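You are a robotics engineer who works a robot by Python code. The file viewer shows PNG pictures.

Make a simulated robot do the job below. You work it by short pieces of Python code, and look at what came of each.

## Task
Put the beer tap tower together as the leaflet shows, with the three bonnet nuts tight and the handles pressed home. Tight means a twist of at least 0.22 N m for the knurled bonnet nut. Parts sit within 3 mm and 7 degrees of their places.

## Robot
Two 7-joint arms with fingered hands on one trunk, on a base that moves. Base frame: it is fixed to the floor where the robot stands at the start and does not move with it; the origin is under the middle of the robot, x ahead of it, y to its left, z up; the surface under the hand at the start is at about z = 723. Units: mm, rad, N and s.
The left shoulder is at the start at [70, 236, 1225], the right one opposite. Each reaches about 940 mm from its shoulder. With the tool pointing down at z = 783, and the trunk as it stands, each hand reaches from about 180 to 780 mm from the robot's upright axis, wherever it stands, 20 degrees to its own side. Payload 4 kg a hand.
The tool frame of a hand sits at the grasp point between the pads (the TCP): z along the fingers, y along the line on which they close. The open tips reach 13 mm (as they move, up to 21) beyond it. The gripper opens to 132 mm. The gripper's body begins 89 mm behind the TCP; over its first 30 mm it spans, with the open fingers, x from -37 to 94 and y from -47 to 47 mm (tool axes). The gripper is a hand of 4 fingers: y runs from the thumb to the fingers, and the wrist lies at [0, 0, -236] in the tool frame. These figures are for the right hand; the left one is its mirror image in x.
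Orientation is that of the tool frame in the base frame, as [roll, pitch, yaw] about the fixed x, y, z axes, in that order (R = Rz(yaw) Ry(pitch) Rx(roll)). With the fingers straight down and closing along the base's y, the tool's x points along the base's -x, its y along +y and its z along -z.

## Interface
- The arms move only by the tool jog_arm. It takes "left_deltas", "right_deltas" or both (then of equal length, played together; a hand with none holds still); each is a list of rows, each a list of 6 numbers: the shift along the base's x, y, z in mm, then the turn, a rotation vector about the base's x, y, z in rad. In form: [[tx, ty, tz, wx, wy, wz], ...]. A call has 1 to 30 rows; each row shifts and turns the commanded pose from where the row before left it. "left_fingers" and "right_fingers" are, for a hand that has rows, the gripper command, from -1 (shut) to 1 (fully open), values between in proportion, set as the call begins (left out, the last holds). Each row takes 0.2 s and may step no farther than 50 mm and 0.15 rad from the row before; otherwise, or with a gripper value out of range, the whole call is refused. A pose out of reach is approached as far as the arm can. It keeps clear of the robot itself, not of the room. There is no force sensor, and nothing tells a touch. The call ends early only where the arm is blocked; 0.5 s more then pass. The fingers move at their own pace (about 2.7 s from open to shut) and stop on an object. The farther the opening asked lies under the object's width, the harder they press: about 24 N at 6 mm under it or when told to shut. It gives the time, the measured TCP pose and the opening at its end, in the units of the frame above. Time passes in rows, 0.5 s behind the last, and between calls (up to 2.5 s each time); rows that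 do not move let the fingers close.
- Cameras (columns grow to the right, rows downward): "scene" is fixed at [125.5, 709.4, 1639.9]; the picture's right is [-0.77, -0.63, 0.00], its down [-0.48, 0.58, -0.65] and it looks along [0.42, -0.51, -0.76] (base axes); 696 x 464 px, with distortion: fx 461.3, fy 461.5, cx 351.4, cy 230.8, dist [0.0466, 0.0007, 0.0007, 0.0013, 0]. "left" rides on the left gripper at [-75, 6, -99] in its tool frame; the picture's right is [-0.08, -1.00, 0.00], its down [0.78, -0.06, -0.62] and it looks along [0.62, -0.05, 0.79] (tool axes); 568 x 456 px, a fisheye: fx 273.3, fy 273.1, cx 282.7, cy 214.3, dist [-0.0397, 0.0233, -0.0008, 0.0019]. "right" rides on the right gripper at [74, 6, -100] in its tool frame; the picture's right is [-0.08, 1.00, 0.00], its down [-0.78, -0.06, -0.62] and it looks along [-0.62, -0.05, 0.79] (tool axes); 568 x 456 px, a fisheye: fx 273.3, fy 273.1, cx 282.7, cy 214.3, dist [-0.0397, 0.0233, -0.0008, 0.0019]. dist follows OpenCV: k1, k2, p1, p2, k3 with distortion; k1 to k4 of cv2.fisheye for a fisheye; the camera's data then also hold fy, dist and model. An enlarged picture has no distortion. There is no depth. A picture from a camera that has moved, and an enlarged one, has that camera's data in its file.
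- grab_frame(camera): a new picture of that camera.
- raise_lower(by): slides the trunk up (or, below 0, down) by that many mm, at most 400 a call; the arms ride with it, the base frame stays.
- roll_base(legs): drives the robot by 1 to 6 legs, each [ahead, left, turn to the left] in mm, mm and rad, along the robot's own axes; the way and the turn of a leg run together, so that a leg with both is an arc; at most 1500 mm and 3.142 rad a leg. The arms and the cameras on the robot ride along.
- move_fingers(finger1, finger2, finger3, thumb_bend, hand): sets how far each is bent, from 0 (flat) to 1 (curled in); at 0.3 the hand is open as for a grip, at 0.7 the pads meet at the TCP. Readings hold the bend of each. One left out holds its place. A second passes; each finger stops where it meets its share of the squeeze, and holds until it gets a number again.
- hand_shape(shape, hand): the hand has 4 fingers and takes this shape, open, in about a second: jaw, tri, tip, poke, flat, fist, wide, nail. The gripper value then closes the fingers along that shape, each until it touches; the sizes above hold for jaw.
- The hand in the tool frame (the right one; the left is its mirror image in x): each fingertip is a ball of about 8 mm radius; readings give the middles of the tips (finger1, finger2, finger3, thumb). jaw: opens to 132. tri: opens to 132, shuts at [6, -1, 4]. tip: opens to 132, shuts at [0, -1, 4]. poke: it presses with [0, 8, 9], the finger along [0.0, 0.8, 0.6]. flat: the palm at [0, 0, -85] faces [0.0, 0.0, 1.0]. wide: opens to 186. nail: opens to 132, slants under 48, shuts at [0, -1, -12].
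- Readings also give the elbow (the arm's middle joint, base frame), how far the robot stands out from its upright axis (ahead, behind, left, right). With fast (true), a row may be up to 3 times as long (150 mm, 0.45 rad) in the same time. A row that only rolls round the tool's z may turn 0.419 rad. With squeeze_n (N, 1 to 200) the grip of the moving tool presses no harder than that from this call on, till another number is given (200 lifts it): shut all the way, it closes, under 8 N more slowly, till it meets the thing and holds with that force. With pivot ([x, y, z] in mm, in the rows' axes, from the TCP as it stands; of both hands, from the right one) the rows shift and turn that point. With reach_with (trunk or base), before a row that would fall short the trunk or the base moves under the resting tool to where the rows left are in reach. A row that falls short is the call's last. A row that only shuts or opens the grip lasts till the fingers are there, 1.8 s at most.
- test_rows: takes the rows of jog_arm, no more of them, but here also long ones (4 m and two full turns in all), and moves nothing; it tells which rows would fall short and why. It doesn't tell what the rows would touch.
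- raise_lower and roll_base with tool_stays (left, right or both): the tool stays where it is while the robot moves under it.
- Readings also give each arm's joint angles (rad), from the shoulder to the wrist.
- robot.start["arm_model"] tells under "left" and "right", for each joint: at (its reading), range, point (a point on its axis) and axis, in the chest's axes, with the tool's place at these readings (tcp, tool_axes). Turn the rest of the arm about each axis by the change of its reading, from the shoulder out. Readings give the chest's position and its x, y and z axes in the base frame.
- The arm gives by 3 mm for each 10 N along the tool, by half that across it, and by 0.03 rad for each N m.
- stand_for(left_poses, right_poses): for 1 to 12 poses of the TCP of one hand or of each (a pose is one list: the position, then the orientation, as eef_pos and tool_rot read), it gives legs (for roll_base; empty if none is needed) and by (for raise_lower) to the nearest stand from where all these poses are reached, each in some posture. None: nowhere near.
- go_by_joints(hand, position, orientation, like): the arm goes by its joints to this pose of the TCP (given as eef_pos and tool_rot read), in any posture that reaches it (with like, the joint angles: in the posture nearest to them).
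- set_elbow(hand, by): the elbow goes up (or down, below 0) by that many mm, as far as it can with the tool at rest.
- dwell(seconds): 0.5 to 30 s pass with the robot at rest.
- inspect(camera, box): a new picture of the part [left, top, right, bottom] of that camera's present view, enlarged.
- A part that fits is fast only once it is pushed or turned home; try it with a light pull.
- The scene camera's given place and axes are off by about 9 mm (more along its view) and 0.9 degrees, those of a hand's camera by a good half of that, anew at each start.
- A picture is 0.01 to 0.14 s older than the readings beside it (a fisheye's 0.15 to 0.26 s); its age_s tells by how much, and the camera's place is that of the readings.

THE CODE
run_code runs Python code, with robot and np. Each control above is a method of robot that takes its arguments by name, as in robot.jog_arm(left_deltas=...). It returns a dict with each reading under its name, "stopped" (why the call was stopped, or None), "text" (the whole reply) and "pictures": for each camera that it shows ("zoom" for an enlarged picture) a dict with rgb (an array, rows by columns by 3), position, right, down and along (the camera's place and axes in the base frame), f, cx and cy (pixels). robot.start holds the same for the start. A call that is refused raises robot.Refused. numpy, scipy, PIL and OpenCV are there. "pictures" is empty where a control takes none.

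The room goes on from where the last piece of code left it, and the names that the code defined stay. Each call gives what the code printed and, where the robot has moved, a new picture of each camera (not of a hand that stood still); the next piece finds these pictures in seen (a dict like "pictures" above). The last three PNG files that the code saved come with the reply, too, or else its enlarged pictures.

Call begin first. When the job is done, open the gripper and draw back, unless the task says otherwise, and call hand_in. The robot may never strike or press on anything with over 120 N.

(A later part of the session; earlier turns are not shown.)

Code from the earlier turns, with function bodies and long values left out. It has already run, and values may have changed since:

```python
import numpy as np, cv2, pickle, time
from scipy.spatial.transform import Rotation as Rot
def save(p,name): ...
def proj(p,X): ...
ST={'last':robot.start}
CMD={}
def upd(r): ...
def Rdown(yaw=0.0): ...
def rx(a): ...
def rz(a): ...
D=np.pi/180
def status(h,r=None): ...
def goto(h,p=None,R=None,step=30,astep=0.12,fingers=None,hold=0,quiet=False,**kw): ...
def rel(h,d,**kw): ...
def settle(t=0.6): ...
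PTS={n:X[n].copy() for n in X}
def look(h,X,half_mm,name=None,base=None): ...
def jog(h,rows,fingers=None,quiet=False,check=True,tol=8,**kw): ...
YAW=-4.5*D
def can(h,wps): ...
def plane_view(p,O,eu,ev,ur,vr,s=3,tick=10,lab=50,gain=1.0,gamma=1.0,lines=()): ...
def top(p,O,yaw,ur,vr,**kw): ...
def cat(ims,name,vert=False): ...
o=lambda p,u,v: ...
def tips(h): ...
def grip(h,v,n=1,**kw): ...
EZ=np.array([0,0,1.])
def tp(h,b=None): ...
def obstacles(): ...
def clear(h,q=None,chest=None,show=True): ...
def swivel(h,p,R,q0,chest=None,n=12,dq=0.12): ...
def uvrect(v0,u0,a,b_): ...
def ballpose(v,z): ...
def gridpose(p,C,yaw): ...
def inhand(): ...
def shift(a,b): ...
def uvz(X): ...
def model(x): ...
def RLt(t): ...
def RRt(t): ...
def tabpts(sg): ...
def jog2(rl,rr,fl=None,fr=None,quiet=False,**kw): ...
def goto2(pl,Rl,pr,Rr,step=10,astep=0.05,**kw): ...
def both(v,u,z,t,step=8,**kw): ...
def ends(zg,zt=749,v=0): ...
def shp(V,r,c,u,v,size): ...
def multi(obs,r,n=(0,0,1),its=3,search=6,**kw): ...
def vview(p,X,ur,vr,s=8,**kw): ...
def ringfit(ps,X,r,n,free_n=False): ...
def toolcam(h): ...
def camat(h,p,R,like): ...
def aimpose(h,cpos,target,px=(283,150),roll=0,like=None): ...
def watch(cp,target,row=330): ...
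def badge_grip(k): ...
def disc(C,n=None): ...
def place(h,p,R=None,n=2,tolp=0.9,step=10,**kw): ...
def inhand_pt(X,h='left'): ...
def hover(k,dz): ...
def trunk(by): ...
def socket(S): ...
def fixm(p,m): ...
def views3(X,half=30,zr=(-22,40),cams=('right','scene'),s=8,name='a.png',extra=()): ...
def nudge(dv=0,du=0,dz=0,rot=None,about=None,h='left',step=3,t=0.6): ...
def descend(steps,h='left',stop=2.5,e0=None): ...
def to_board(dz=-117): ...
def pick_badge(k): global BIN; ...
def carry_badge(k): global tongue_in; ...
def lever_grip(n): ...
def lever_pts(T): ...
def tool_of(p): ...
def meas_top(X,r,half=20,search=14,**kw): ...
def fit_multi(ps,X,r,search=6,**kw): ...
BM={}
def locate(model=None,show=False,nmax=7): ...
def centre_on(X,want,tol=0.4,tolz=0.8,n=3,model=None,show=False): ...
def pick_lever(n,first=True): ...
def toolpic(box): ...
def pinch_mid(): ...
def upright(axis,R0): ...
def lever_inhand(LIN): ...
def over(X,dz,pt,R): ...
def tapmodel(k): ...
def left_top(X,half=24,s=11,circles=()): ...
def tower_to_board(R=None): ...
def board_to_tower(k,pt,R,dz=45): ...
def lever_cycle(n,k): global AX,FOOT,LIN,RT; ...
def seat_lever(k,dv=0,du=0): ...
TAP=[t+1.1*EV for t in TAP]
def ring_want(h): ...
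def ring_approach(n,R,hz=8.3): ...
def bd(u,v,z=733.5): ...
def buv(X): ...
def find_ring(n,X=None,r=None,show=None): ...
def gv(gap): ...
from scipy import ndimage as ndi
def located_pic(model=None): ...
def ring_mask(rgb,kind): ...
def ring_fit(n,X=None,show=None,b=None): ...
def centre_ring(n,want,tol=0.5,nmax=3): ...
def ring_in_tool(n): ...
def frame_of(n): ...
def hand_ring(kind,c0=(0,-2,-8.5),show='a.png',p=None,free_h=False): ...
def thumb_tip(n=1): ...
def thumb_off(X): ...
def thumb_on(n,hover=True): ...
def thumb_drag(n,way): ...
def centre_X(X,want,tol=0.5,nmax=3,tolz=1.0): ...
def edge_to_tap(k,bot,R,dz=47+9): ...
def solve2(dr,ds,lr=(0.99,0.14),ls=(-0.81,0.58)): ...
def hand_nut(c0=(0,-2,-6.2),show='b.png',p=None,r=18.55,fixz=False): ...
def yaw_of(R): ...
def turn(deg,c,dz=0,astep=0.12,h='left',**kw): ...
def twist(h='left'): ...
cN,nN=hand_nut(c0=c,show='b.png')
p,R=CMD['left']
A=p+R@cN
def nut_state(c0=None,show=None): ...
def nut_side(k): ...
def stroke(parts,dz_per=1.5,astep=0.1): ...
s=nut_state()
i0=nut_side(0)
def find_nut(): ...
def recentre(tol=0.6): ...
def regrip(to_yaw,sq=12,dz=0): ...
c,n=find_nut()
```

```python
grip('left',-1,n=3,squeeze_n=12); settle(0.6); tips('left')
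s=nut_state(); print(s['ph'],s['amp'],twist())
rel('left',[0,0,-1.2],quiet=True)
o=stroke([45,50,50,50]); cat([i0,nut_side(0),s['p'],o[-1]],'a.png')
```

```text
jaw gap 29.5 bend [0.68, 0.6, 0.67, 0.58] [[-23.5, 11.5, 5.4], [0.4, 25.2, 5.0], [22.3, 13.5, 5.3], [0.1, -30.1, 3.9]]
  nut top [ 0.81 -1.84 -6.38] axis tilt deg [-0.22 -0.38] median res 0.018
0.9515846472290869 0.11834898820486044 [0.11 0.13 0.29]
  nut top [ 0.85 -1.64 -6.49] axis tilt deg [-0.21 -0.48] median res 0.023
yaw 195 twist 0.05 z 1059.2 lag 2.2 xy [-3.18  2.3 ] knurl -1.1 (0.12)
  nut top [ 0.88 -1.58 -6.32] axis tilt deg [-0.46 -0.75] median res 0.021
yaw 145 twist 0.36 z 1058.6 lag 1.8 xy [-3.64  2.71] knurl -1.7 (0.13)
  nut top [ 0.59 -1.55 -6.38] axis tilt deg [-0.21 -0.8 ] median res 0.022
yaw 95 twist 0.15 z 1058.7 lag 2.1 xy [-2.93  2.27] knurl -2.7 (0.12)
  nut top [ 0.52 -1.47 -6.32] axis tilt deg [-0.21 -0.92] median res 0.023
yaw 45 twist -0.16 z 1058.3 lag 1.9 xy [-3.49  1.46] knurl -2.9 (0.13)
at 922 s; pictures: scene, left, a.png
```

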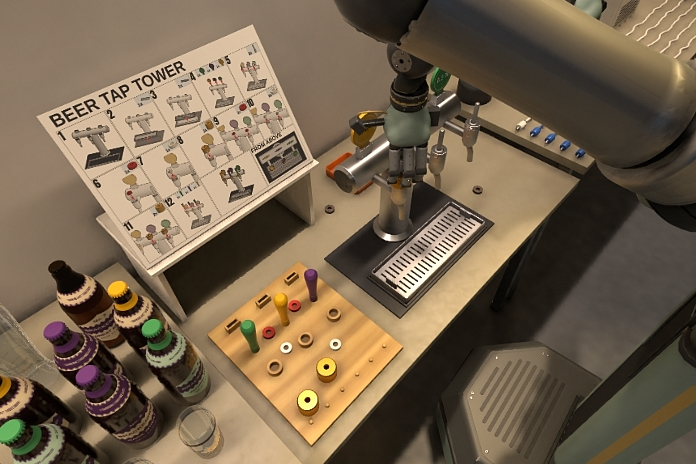

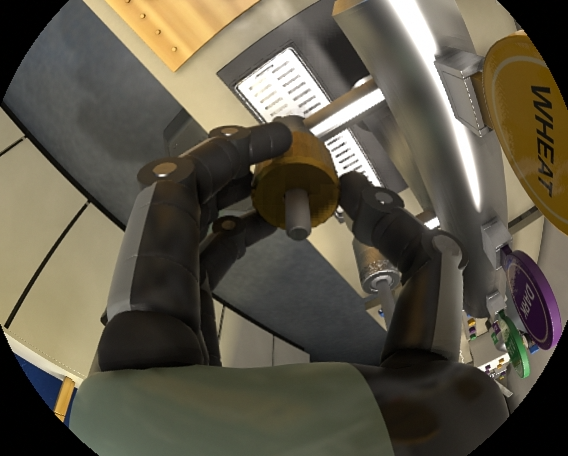

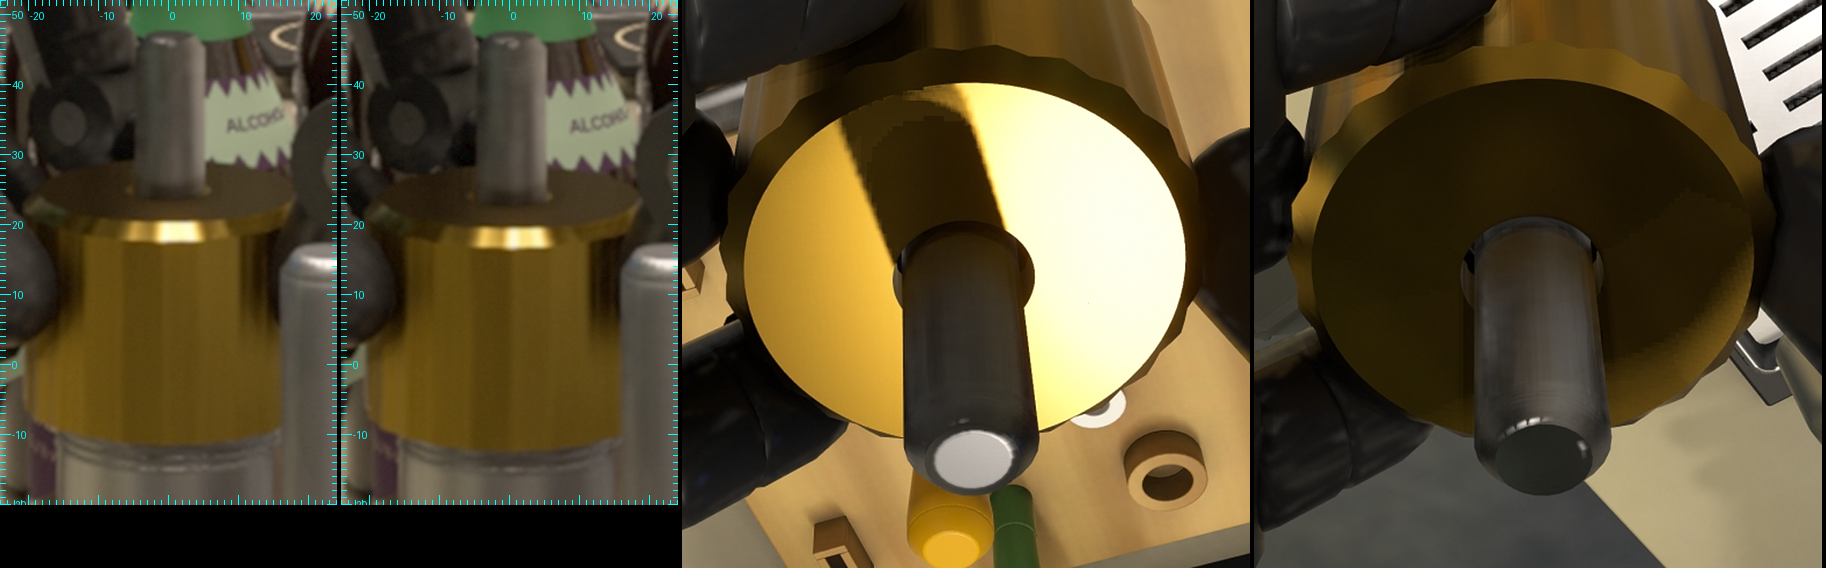

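```python
def wrap(d): return (d+7.5)%15-7.5
def stroke(parts,dz_per=1.6,astep=0.1,stop=True):
    s=nut_state(); ph=s['ph']; t0=twist()[2]; print('start knurl %.1f twist %.2f'%(ph,t0))
    for d_ in parts:
        turn(-d_,cN,dz=-dz_per*d_/360,astep=astep); settle(0.5); s=nut_state(); a,R=tp('left'); tw=twist()[2]; dph=wrap(s['ph']-ph); ph=s['ph']
        print('yaw %.0f twist %.2f z %.1f lag %.1f xy'%(yaw_of(CMD['left'][1]),tw,a[2],(a-CMD['left'][0])[2]),(a-CMD['left'][0])[:2],'knurl %.1f change %.1f (%.2f)'%(ph,dph,s['amp']))
        if stop and (abs(dph)>3.2 or tw>0.7): return True
    return False
import io,contextlib
def quietly(f,*a,**k):
    with contextlib.redirect_stdout(io.StringIO()): return f(*a,**k)
_hn=hand_nut
def hand_nut(*a,loud=False,**k): return _hn(*a,**k) if loud else quietly(_hn,*a,**k)
ims=[nut_side(0)]
for i in range(2):
    regrip(240); rel('left',[0,0,-0.6],quiet=True)
    hit=stroke([52.5,52.5,52.5,37.5]); ims.append(nut_side(0))
    if hit: break
cat(ims,'a.png')
```

```text
jaw gap 29.1 bend [0.68, 0.59, 0.66, 0.57] [[-23.5, 10.4, 5.5], [-0.1, 26.1, 4.9], [21.9, 14.8, 6.3], [0.4, -31.6, 2.5]]
start knurl -4.3 twist 0.05
yaw 188 twist 0.09 z 1058.0 lag 2.4 xy [-3.03  1.55] knurl -4.4 change -0.1 (0.12)
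yaw 135 twist 0.09 z 1058.2 lag 2.9 xy [-3.14  1.79] knurl -4.0 change 0.4 (0.13)
yaw 82 twist 0.00 z 1057.7 lag 2.6 xy [-2.73  1.99] knurl -4.3 change -0.3 (0.13)
yaw 45 twist 0.25 z 1057.6 lag 2.7 xy [-2.9   1.85] knurl -4.3 change -0.1 (0.12)
jaw gap 28.7 bend [0.69, 0.6, 0.67, 0.57] [[-22.5, 8.4, 6.0], [0.1, 24.8, 4.8], [22.6, 13.6, 5.2], [0.3, -30.6, 3.0]]
start knurl -4.9 twist -0.23
yaw 188 twist -0.11 z 1057.6 lag 3.4 xy [-3.08  2.06] knurl -6.7 change -1.9 (0.12)
yaw 135 twist 0.16 z 1057.9 lag 4.0 xy [-3.55  3.29] knurl -6.1 change 0.6 (0.08)
yaw 82 twist 0.07 z 1057.6 lag 3.9 xy [-3.22  2.24] knurl 7.4 change -1.5 (0.11)
yaw 45 twist 0.39 z 1057.3 lag 3.8 xy [-3.41  2.4 ] knurl -7.4 change 0.2 (0.11)
at 966 s; pictures: scene, a.png
```

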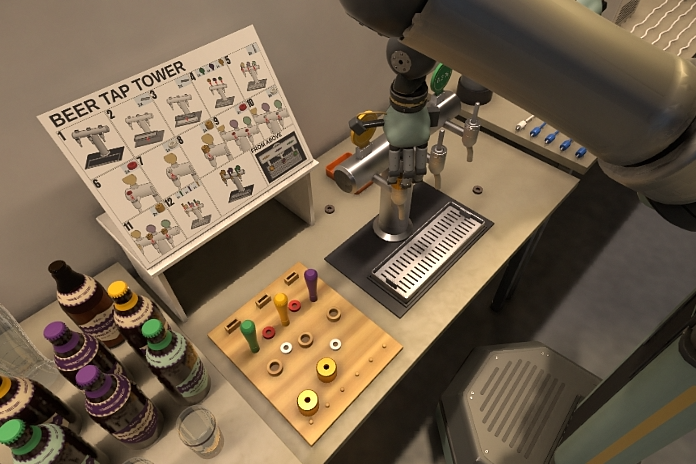

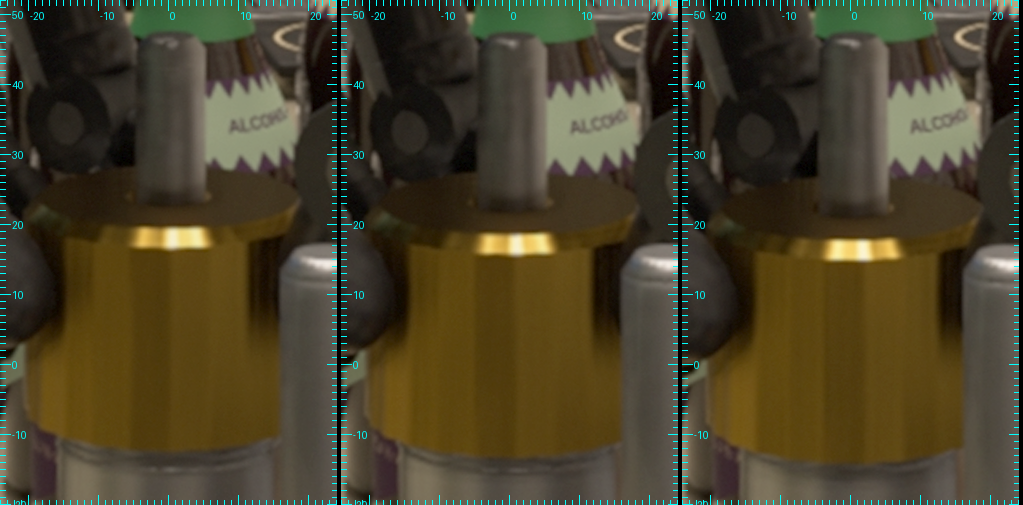

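```python
ims=[ims[-1]]
for i in range(2):
    regrip(240); status('left')
    hit=stroke([37.5,37.5,37.5,37.5,22.5,22.5]); ims.append(nut_side(0))
    if hit: break
cat(ims,'a.png'); print(hit)
```

```text
jaw gap 27.5 bend [0.68, 0.6, 0.67, 0.58] [[-23.7, 10.3, 4.7], [0.4, 24.7, 5.2], [23.1, 12.7, 5.3], [-0.1, -29.0, 2.2]]
left t 976.1 pos [ 463.2  153.5 1057.4] err [-3.27  0.91  3.9 ] roterr(deg) [ 0.11 -0.01  0.22] gap 27.5 q [ 1.98  0.6  -2.01  2.06 -1.24  0.19  2.48] stop None
start knurl -7.4 twist 0.17
yaw 203 twist 0.28 z 1057.3 lag 4.0 xy [-3.56  1.85] knurl -7.2 change 0.1 (0.13)
yaw 165 twist 0.13 z 1057.0 lag 3.8 xy [-3.61  2.13] knurl -7.0 change 0.3 (0.12)
yaw 128 twist 0.38 z 1056.8 lag 3.8 xy [-3.16  1.46] knurl -6.7 change 0.2 (0.08)
yaw 90 twist 0.34 z 1055.6 lag 2.8 xy [-3.98  2.36] knurl -6.5 change 0.2 (0.13)
yaw 68 twist 0.42 z 1057.0 lag 4.2 xy [-3.71  1.66] knurl -6.7 change -0.2 (0.08)
yaw 45 twist 0.45 z 1056.3 lag 3.7 xy [-2.77  2.19] knurl -7.3 change -0.5 (0.10)
jaw gap 27.8 bend [0.7, 0.6, 0.67, 0.58] [[-23.6, 8.5, 5.1], [0.0, 25.6, 4.6], [22.7, 11.8, 5.4], [0.3, -28.4, 2.6]]
left t 999.6 pos [ 462.2  153.7 1056.2] err [-4.56  1.07  4.92] roterr(deg) [-0.01  0.12 -0.13] gap 27.8 q [ 1.98  0.6  -2.    2.06 -1.24  0.19  2.47] stop None
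start knurl -6.8 twist -0.08
yaw 202 twist -0.14 z 1055.8 lag 4.7 xy [-3.53  2.43] knurl 6.6 change -1.7 (0.13)
yaw 165 twist 0.19 z 1056.5 lag 5.6 xy [-4.03  2.07] knurl 6.4 change -0.2 (0.13)
yaw 127 twist 0.21 z 1056.5 lag 5.7 xy [-4.18  2.06] knurl 5.9 change -0.5 (0.07)
yaw 90 twist 0.26 z 1056.2 lag 5.6 xy [-4.29  2.48] knurl 5.4 change -0.5 (0.12)
PROBLEM None ["left joints allow a turn about the tool's z of: [2.618, -3.491]"]
left t 1010.2 pos [ 459.6  158.2 1056.9] err [-4.41  3.19  6.39] roterr(deg) [ 0.32  0.44 -0.03] gap 26.2 q [ 2.12  0.53 -2.2   2.07 -1.07  0.28 -0.51] stop None
Traceback (most recent call last):
  File "code157", line 4, in <module>
    hit=stroke([37.5,37.5,37.5,37.5,22.5,22.5]); ims.append(nut_side(0))
  File "code156", line 5, in stroke
    turn(-d_,cN,dz=-dz_per*d_/360,astep=astep); settle(0.5); s=nut_state(); a,R=tp('left'); tw=twist()[2]; dph=wrap(s['ph']-ph); ph=s['ph']
    ~~~~^^^^^^^^^^^^^^^^^^^^^^^^^^^^^^^^^^^^^^
  File "code152", line 7, in turn
    for i in range(0,N,30): jog(h,rows[i:i+30],quiet=True,**kw)
                            ~~~^^^^^^^^^^^^^^^^^^^^^^^^^^^^^^^^
RuntimeError: stopped/off: None
at 1010 s; pictures: scene, left, 2773_zoom.png, 2779_zoom.png, 2785_zoom.png
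```

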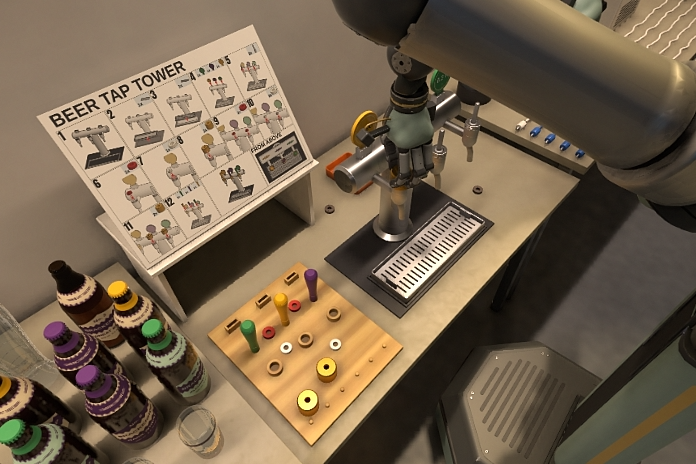

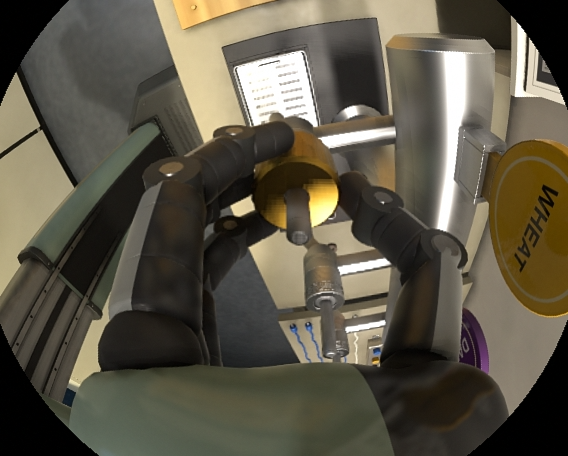

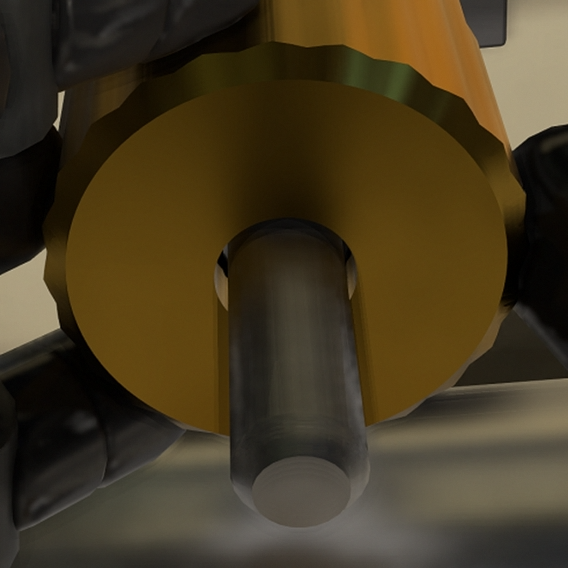

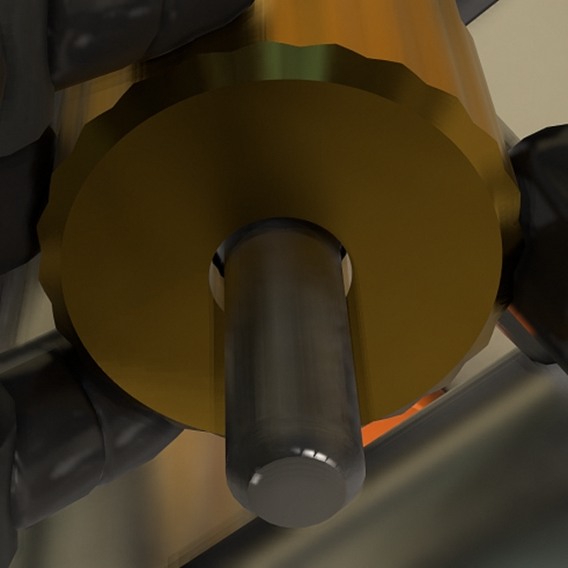

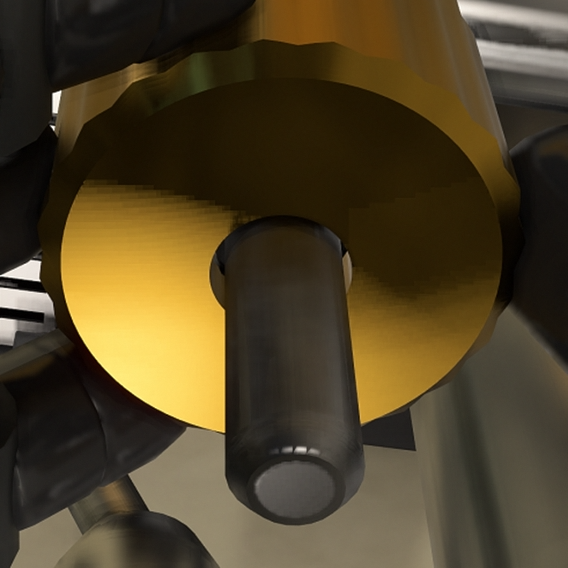

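```python
def rebias(h='left',keep=(0,0,0)):
    settle(0.5); a=tp(h)[0]; settle(0.5); a=(a+tp(h)[0])/2; CMD[h]=(a-np.array(keep,float),CMD[h][1]); print('rebiased',CMD[h][0])
rebias(keep=(0,0,1.0))
hit=stroke([22.5]); ims.append(nut_side(0))
if not hit:
    regrip(240); rebias(); 
    hit=stroke([22.5,22.5,22.5,37.5,37.5,22.5,22.5]); ims.append(nut_side(0))
cat(ims,'a.png'); print(hit)
```

```text
rebiased [ 459.81  158.13 1055.73]
start knurl 5.3 twist 0.08
yaw 45 twist 0.07 z 1055.5 lag -0.1 xy [ 0.21 -1.61] knurl 4.5 change -0.9 (0.10)
jaw gap 29.3 bend [0.68, 0.6, 0.67, 0.58] [[-23.2, 10.9, 5.2], [0.5, 24.8, 5.1], [22.9, 14.0, 4.8], [0.0, -29.9, 3.1]]
rebiased [ 463.1   154.3  1055.09]
start knurl 4.7 twist -0.11
yaw 218 twist 0.37 z 1055.8 lag 0.8 xy [-0.42  0.78] knurl 3.3 change -1.4 (0.10)
yaw 195 twist 0.48 z 1056.5 lag 1.6 xy [-0.23 -0.05] knurl 0.5 change -2.8 (0.11)
yaw 173 twist 0.56 z 1055.3 lag 0.5 xy [0.66 0.15] knurl 0.9 change 0.4 (0.08)
yaw 135 twist 0.88 z 1055.3 lag 0.6 xy [ 1.39 -0.11] knurl -6.8 change 7.3 (0.13)
True
at 1032 s; pictures: scene, left, a.png
```

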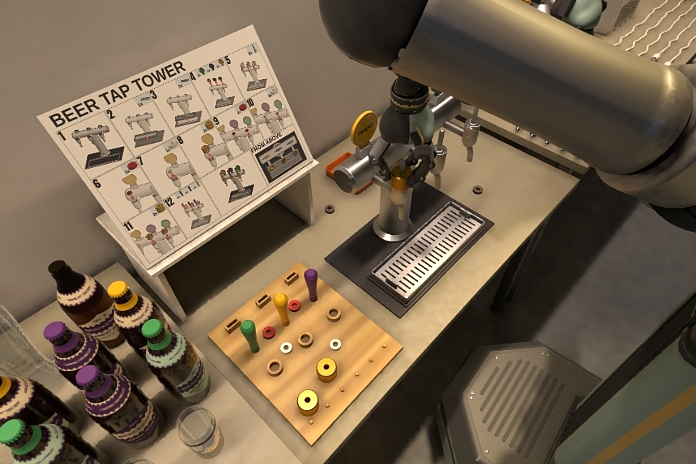

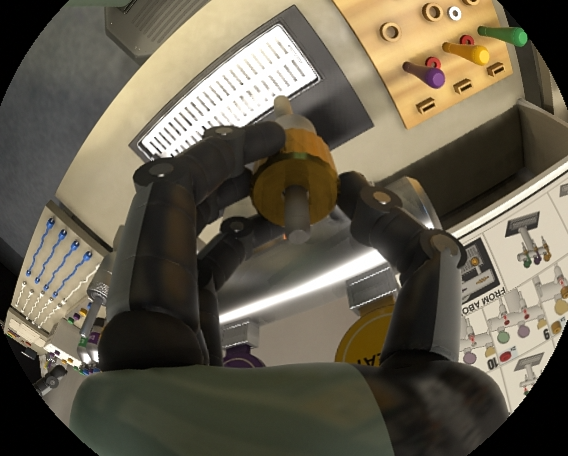

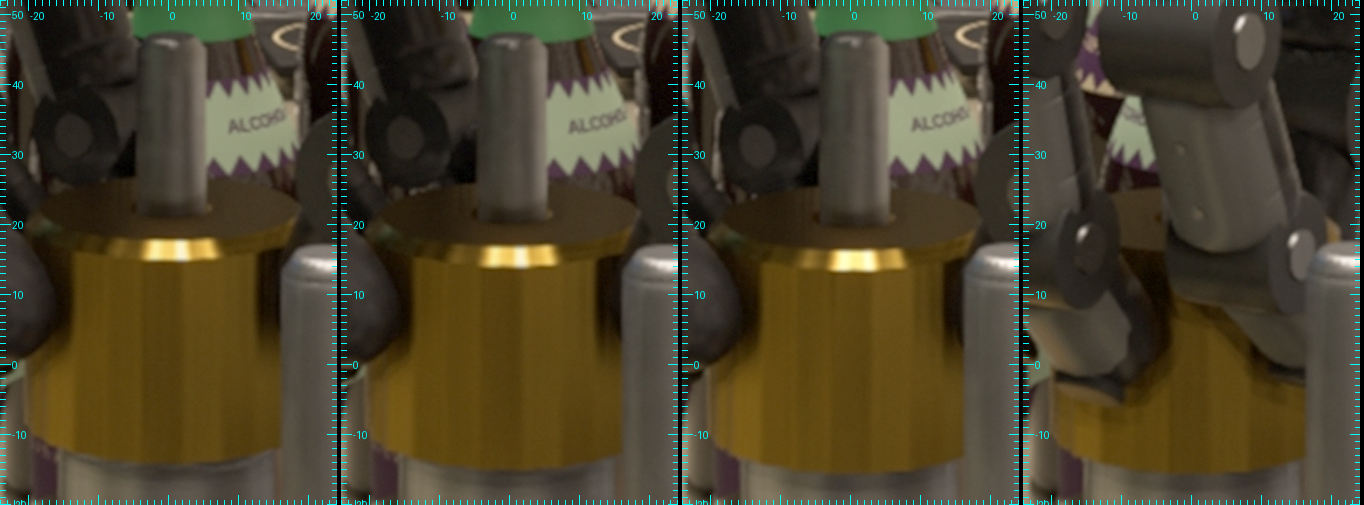

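```python
def q7(): return ST['last']['left_joint angles'][6]
hit=stroke([4,4,4,4],stop=False,astep=0.035)
tips('left')
```

```text
start knurl -6.5 twist 0.88
yaw 131 twist 1.01 z 1055.7 lag 1.1 xy [ 1.27 -0.25] knurl 1.5 change -7.1 (0.02)
yaw 127 twist 0.78 z 1055.6 lag 1.0 xy [1.89 0.5 ] knurl -4.8 change -6.3 (0.04)
yaw 123 twist 0.80 z 1055.6 lag 1.0 xy [ 1.83 -0.57] knurl 7.4 change -2.7 (0.05)
yaw 119 twist 0.63 z 1055.2 lag 0.6 xy [ 1.55 -0.62] knurl 2.4 change -5.1 (0.07)
jaw gap 27.3 bend [0.67, 0.6, 0.7, 0.58] [[-22.8, 13.1, 4.7], [0.5, 24.8, 5.1], [23.1, 7.3, 4.3], [0.3, -29.2, 3.4]]
at 1037 s; pictures: scene, left, 2864_zoom.png, 2870_zoom.png, 2876_zoom.png
```

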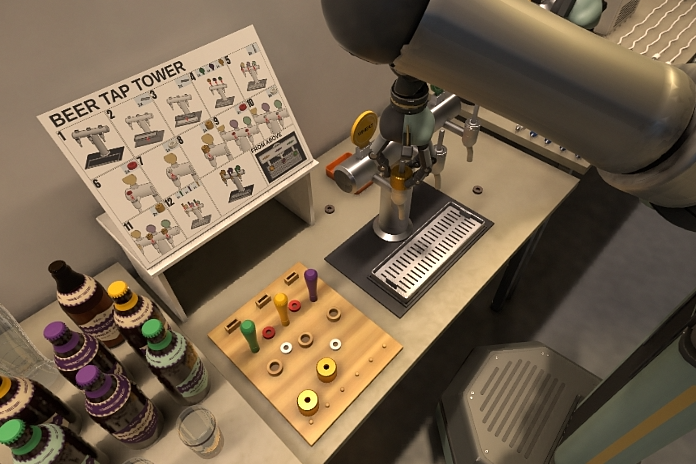

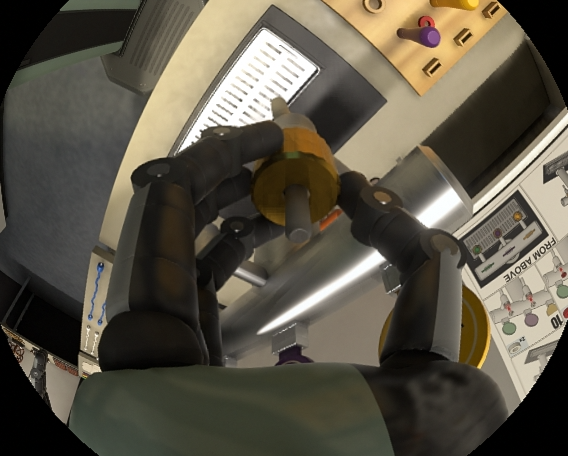

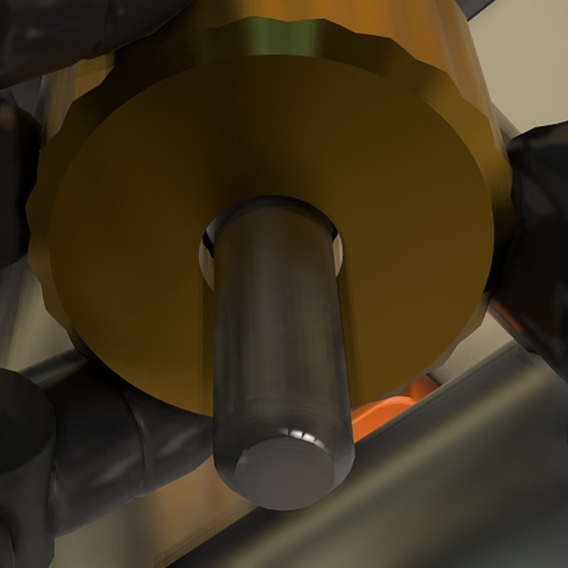

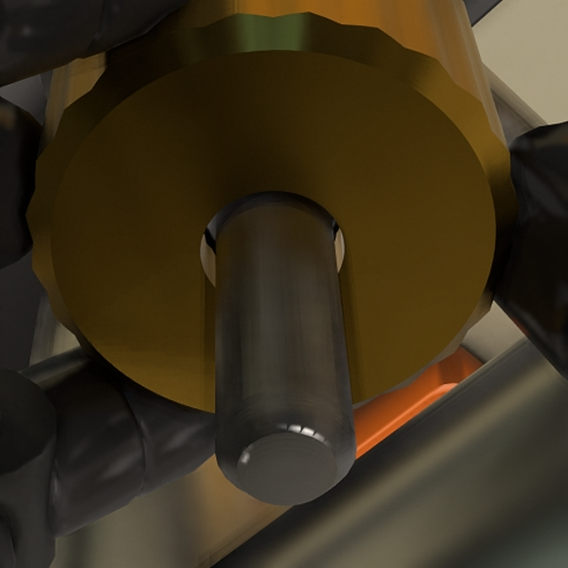

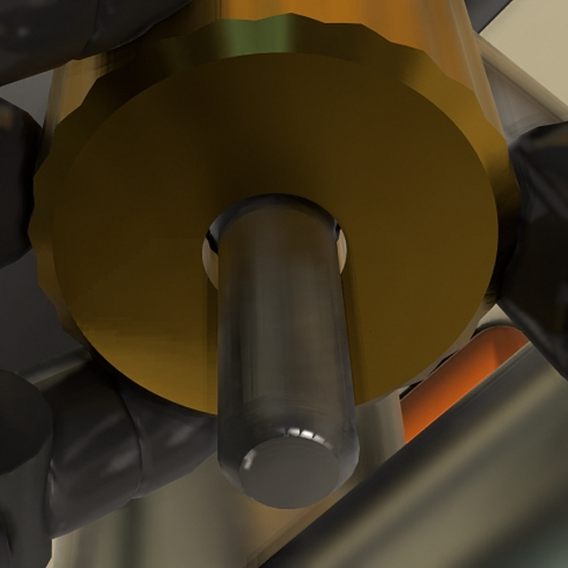

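```python
def find_nut(c0=None):
    p=toolpic([245,150,349,254]); best=None
    for d in ([0,0,0],[-2,0,0],[2,0,0],[0,2,0],[0,-2,0]):
        buf=io.StringIO()
        with contextlib.redirect_stdout(buf): c,n=_hn(c0=(cN if c0 is None else c0)+np.array(d),show=None,p=p)
        m=float(buf.getvalue().split()[-1])
        if best is None or m<best[0]: best=(m,c,n)
        if m<0.035: break
    return best[1],best[2]
def tighten(parts,astep=0.035):
    c=find_nut()[0]; s=nut_state(c); ph=s['ph']; print('start knurl %.1f twist %.2f'%(ph,twist()[2]),c)
    for d_ in parts:
        turn(-d_,cN,astep=astep); settle(0.5); c=find_nut(c)[0]; s=nut_state(c); a,R=tp('left'); dph=wrap(s['ph']-ph); ph=s['ph']
        print('yaw %.0f twist'%yaw_of(CMD['left'][1]),twist(),'err',a-CMD['left'][0],'nut',c,'knurl change %.1f of %.1f (%.2f)'%(dph,d_,s['amp']))
grip('left',gv(54),n=2,squeeze_n=12); tws=[]
for d_ in (10,10,10):
    turn(d_,cN); settle(0.5); tws.append(twist()[2])
print('free twist',tws); recentre(); rebias()
grip('left',-1,n=3,squeeze_n=20); settle(0.6); tips('left')
tighten([4,4,4,4,4,4,4])
```

```text
free twist [np.float64(0.16135496668616744), np.float64(0.1803465496904137), np.float64(0.16918358691048802)]
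rebiased [ 460.91  155.06 1055.31]
jaw gap 28.1 bend [0.69, 0.59, 0.67, 0.57] [[-23.2, 9.2, 5.8], [-1.0, 25.4, 4.5], [22.4, 12.6, 5.7], [0.0, -30.8, 3.8]]
start knurl -3.8 twist 0.16 [ 0.89 -1.91 -5.71]
yaw 145 twist [-0.17  0.19  0.67] err [-0.24  0.6  -0.36] nut [ 0.7  -1.11 -6.52] knurl change -3.4 of 4.0 (0.10)
yaw 141 twist [-0.03  0.42  0.73] err [-0.52  0.12 -0.38] nut [ 0.51 -1.18 -6.63] knurl change -2.1 of 4.0 (0.07)
yaw 137 twist [-0.02  0.23  0.81] err [ 0.14 -0.13 -0.42] nut [ 0.29 -1.08 -6.29] knurl change -4.9 of 4.0 (0.07)
yaw 133 twist [-0.42  0.21  1.21] err [ 0.13 -0.25 -0.07] nut [ 0.19 -1.29 -6.04] knurl change -2.6 of 4.0 (0.07)
yaw 129 twist [-0.01  0.1   1.17] err [ 0.13 -1.29  0.55] nut [-0.15 -1.17 -6.16] knurl change -1.2 of 4.0 (0.09)
yaw 125 twist [-0.11  0.45  1.13] err [ 0.18 -0.19 -0.69] nut [-0.22 -1.01 -5.92] knurl change -0.8 of 4.0 (0.09)
yaw 121 twist [-0.08  0.12  1.4 ] err [ 0.41 -0.31  0.29] nut [-0.2  -1.06 -5.87] knurl change -0.6 of 4.0 (0.09)
at 1056 s; pictures: scene, 2942_zoom.png, 2948_zoom.png, 2949_zoom.png
```

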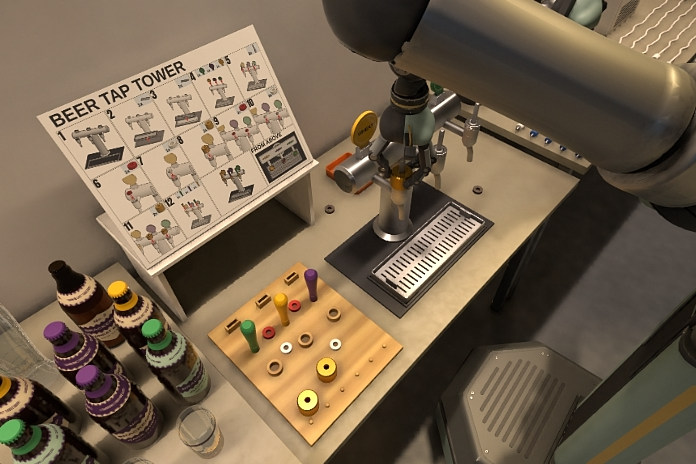

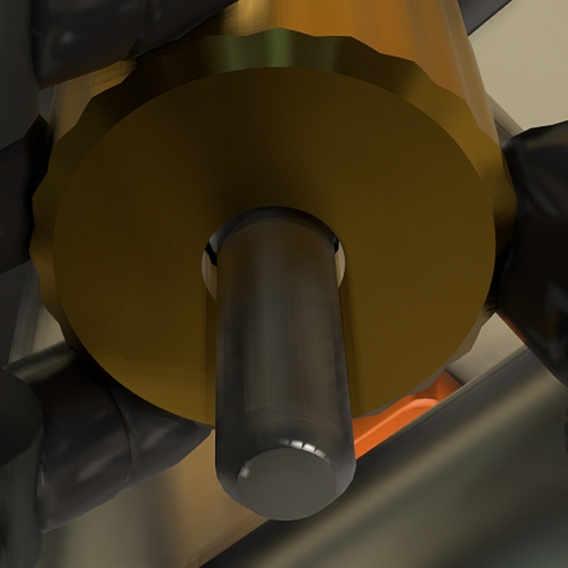

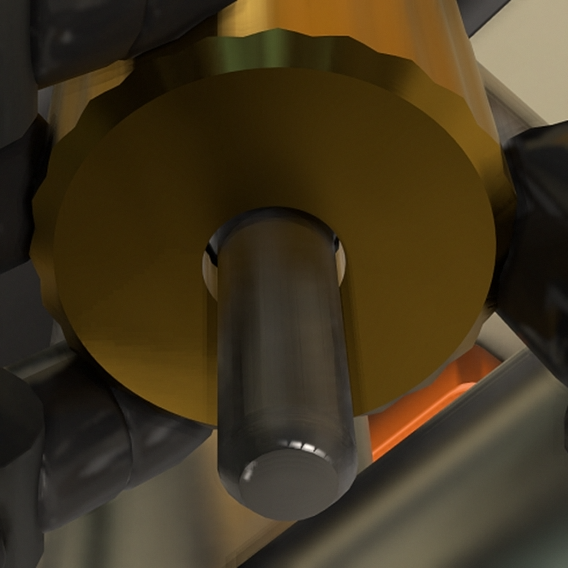

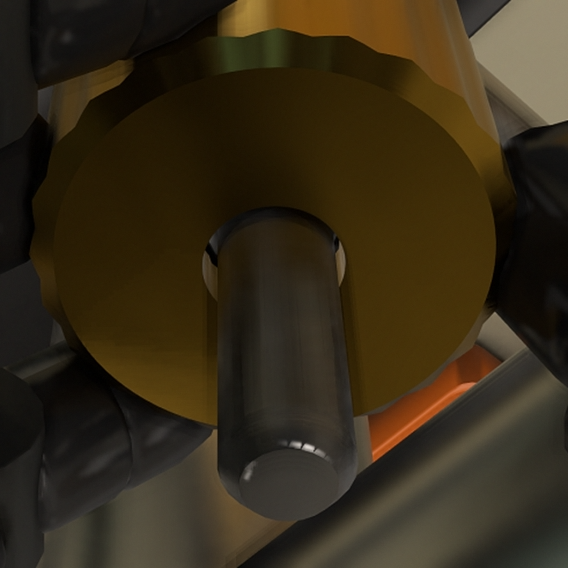

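```python
grip('left',gv(56),n=2,squeeze_n=12); settle(0.5); print('free twist',twist())
turn(85.5-yaw_of(CMD['left'][1]),cN); rel('left',[0,0,65],step=14,quiet=True); settle(0.5); status('left')
views3(TAP[0],half=28,zr=(-24,54),s=8)
```

```text
free twist [-0.13  0.1   0.29]
left t 1062.3 pos [ 460.5  156.7 1120.9] err [ 0.01 -0.23  0.59] roterr(deg) [-0.19  0.31  0.07] gap 56.3 q [ 2.26  0.55 -2.17  2.07 -1.12  0.43 -0.21] stop None
right right = v 0.99 u 0.14 elev 16
scene right = v -0.81 u 0.58 elev 43
at 1062 s; pictures: scene, left, a.png
```

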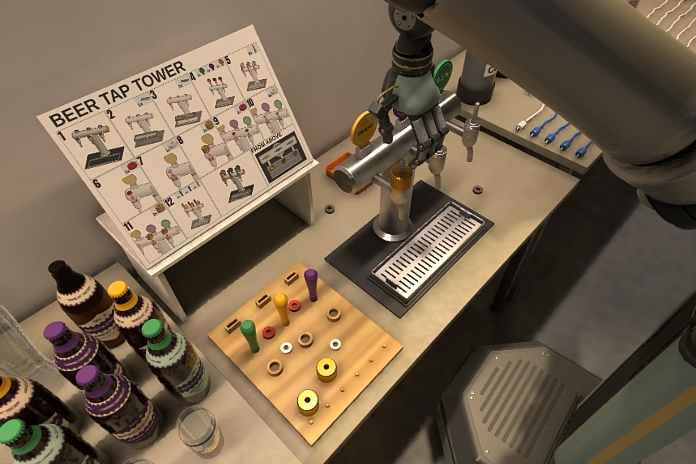

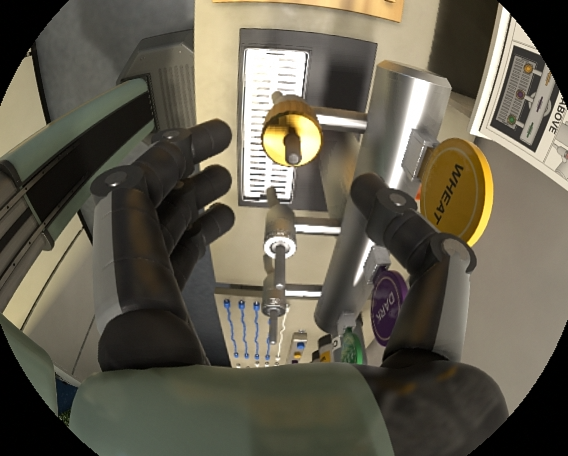

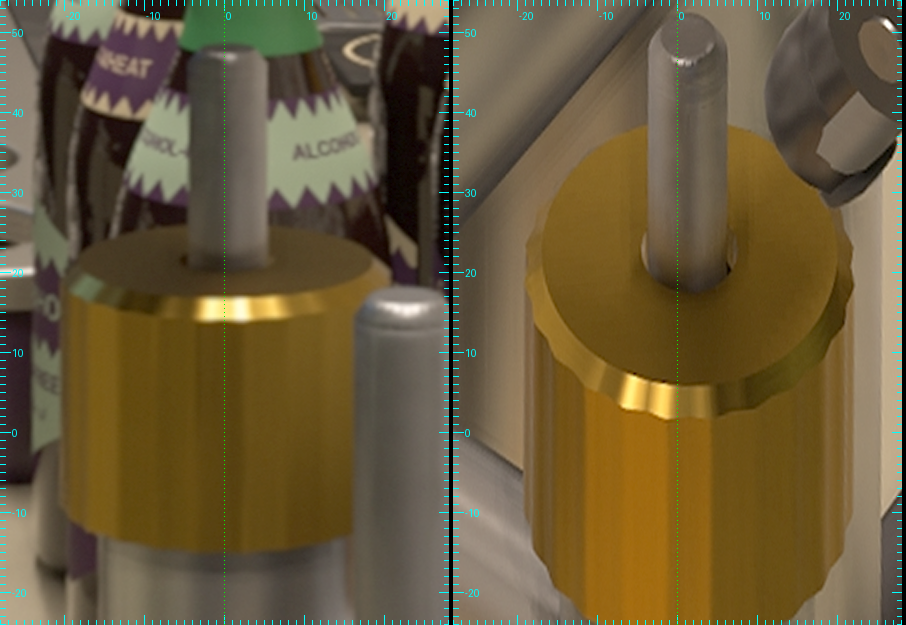

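```python
RT=Rdown(85.5*D)@rx(-12*D)
tower_to_board(RT); rebias()
upd(robot.hand_shape(shape='tip',hand='left')); grip('left',1.0,n=2,squeeze_n=20)
tt=[]
for d_ in ([0,0,-20],[0,0,-20],[0,0,-20]):
    rel('left',d_,quiet=True); settle(0.5); tt.append(ST['last']['left_fingertips'][3])
print(tt); tips('left'); TH=np.mean(tt,axis=0); TH[0]=0
print([ (n,can('left',[(PTS[n]+[0,0,6]-RT@TH,RT)])) for n in ('R1','R2','W1','W2')])
goto('left',PTS['W2']+[0,0,50]-RT@TH,RT,step=25,quiet=True); settle(0.6)
b,a,R=located_pic(); PTS['W2']=ring_fit('W2',b=b,show='a.png'); print(buv(PTS['W2']))
```

```text
left t 1066.9 pos [480.4 399.9 981.2] err [ 0.4 -0.1  1.2] roterr(deg) [-0.05  0.13  0.31] gap 56.3 q [ 1.94  0.88 -2.35  1.62 -1.25  0.33 -0.99] stop None
rebiased [480.88 399.86 981.36]
[[0.1, -75.6, 4.3], [0.1, -75.6, 4.3], [0.1, -75.6, 4.3]]
tip gap 131.8 bend [0.01, 0.3, 0.01, 0.3] [[-23.0, 103.3, -12.5], [-0.1, 73.7, 5.1], [22.7, 102.7, -12.0], [0.1, -75.6, 4.3]]
[('R1', True), ('R2', True), ('W1', True), ('W2', True)]
  locate [('N2', 0.01)] shift [-0.4  -0.13 -0.07] [-0.01  0.02 -0.  ]
  ring W2 [446.22 381.71 740.45] moved [1.84 0.97 0.  ] rms 0.08
[ 20.88 -32.24]
at 1076 s; pictures: scene, left, a.png
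```

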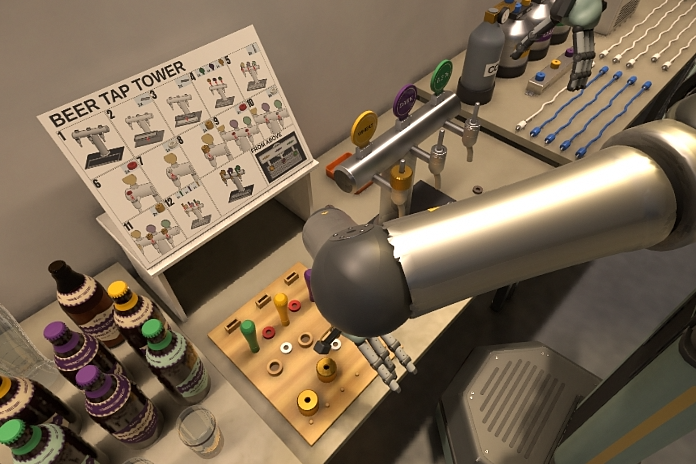

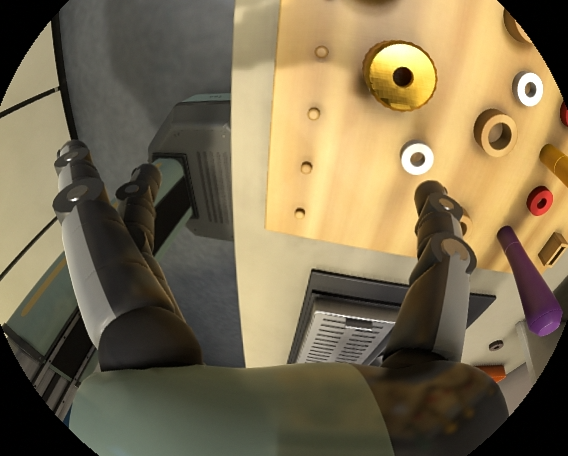

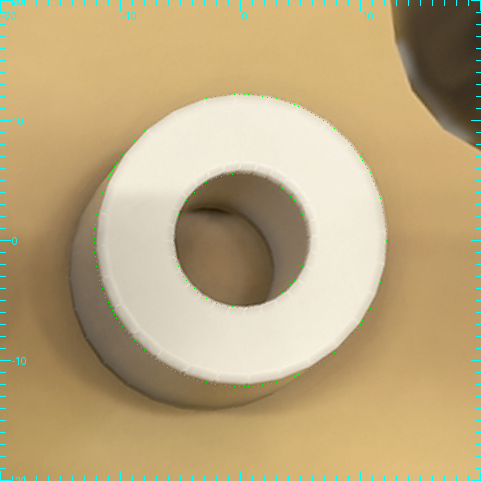

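```python
def thumb_set(n,fit=True):
    X=PTS[n]
    if fit:
        goto('left',X+[0,0,50]-RT@TH,RT,step=20,quiet=True); settle(0.6)
        b,a,R=located_pic(); PTS[n]=X=ring_fit(n,b=b)
    place('left',X+[0,0,15]-RT@TH,RT,n=0,step=12)
    d=thumb_off(X); rel('left',-0.85*(d-[0,0,11.5]),step=3,quiet=True); settle(0.5); d=thumb_off(X)
    rel('left',[-0.6*d[0],-0.6*d[1],-(d[2]-8.6)],step=2.5,quiet=True); settle(0.5); d=thumb_off(X)
    rel('left',[0,0,-2.0],quiet=True); settle(0.5); d=thumb_off(X); return d
def thumb_up(n):
    p1=look('left',PTS[n]+[0,0,4],30)
    rel('left',[0,0,42],step=12,quiet=True); settle(0.5); return p1
print(can('left',[(bd(109,-88,748)-RT@TH,RT)]))
thumb_set('W2',fit=False)
p0=look('left',PTS['W2']+[0,0,4],30)
thumb_drag('W2',[(60,-75),(109.5,-86)]); thumb_off(PTS['W2']); p1=thumb_up('W2')
b,a,R=located_pic(); p=look('left',PTS['W2'],40,base=b)
cat([p0,p1,top(p,PTS['W2'],YAW,(-25,25),(-25,25),s=11,tick=1,lab=10,gamma=.8)],'a.png')
```

```text
True
left placed [373.69 387.04 775.24] err [ 0.3  -0.4  -0.13] rot [ 0.03 -0.01  0.28] cmd off [1.35 0.04 1.97]
  locate [('N2', 0.01)] shift [-0.5   0.09 -0.13] [ 0.    0.02 -0.  ]
  thumb ball from ring top: u -0.1 v -0.2 z 14.7 cmd z 777.3 true z 775.1 [0.1, -75.6, 4.3]
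  locate [('N2', 0.01)] shift [-0.06  0.36 -0.06] [0.01 0.   0.  ]
  thumb ball from ring top: u -0.1 v 0.2 z 12.7 cmd z 774.7 true z 773.1 [0.1, -75.6, 4.3]
  locate [('N2', 0.01)] shift [-0.3  -0.24 -0.04] [-0.01  0.01 -0.  ]
  thumb ball from ring top: u -0.0 v 1.1 z 8.1 cmd z 770.6 true z 768.5 [0.1, -75.6, 4.3]
  locate [('N2', 0.01)] shift [-0.27 -0.27 -0.03] [-0.01  0.01 -0.  ]
  thumb ball from ring top: u -0.2 v 0.7 z 6.6 cmd z 768.6 true z 766.9 [0.1, -75.6, 4.3]
  locate: nothing seen
  thumb ball from ring top: u -0.1 v 1.0 z 7.0 cmd z 768.6 true z 767.3 [0.5, -75.6, 2.9]
  locate: nothing seen
at 1090 s; pictures: scene, left, a.png
```

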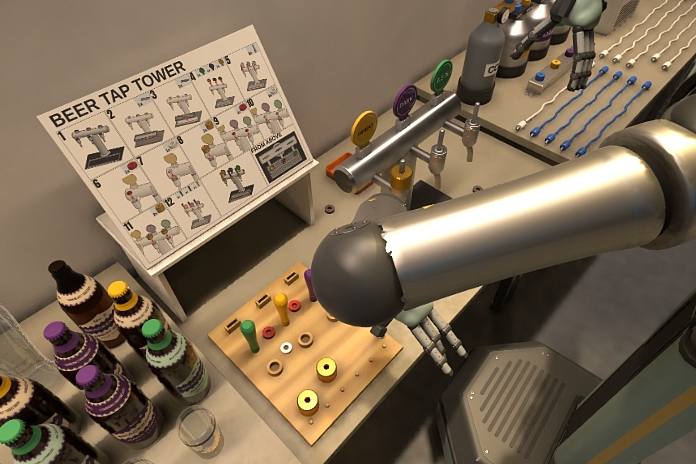

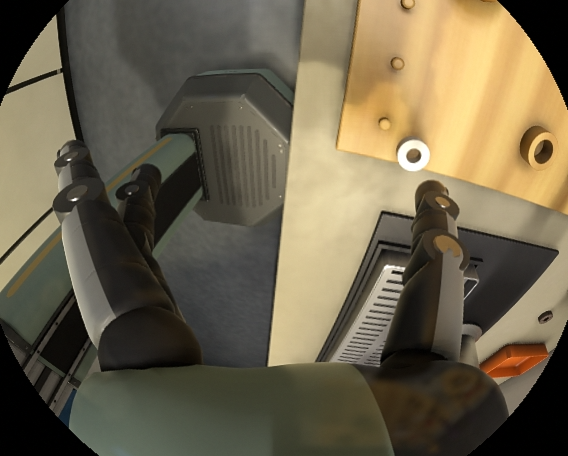

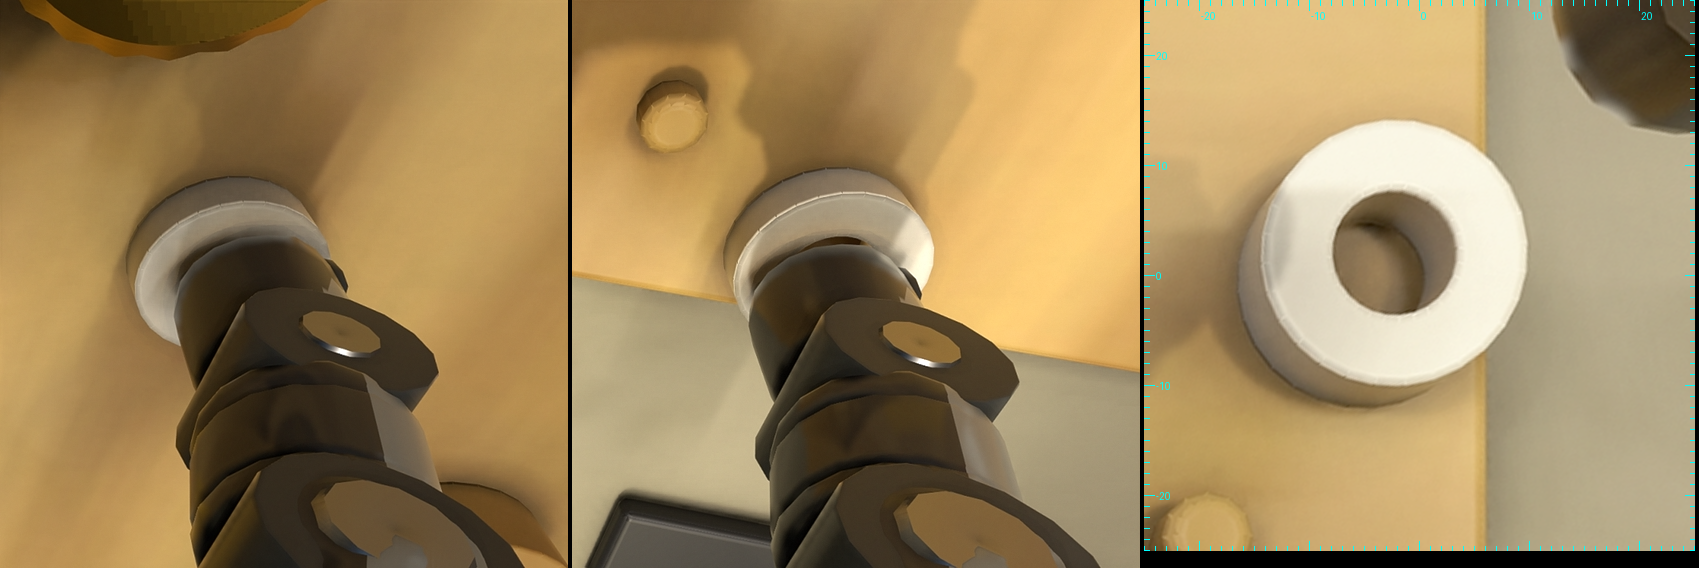

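```python
PTS['W2']=bd(107.2,-83.8,740.45); BM.pop('R2',None)
goto('left',bd(27,0,815)-RT@TH,RT,step=25,quiet=True)
X=PTS['R2']; goto('left',X+[0,0,60]-RT@TH,RT,step=15,quiet=True); settle(0.6)
b,a,R=located_pic(); PTS['R2']=ring_fit('R2',b=b,show='a.png'); print(buv(PTS['R2']))
look('scene',X+[0,0,70],110,name='b.png')
```

```text
locate [('N2', 0.01)] shift [-0.04 -0.4   0.03] [-0.02  0.    0.01]
  ring R2 [579.89 367.23 740.5 ] moved [0.59 0.5  0.  ] rms 0.38
[ 24.84 102.15]
at 1093 s; pictures: scene, left, a.png, b.png
```

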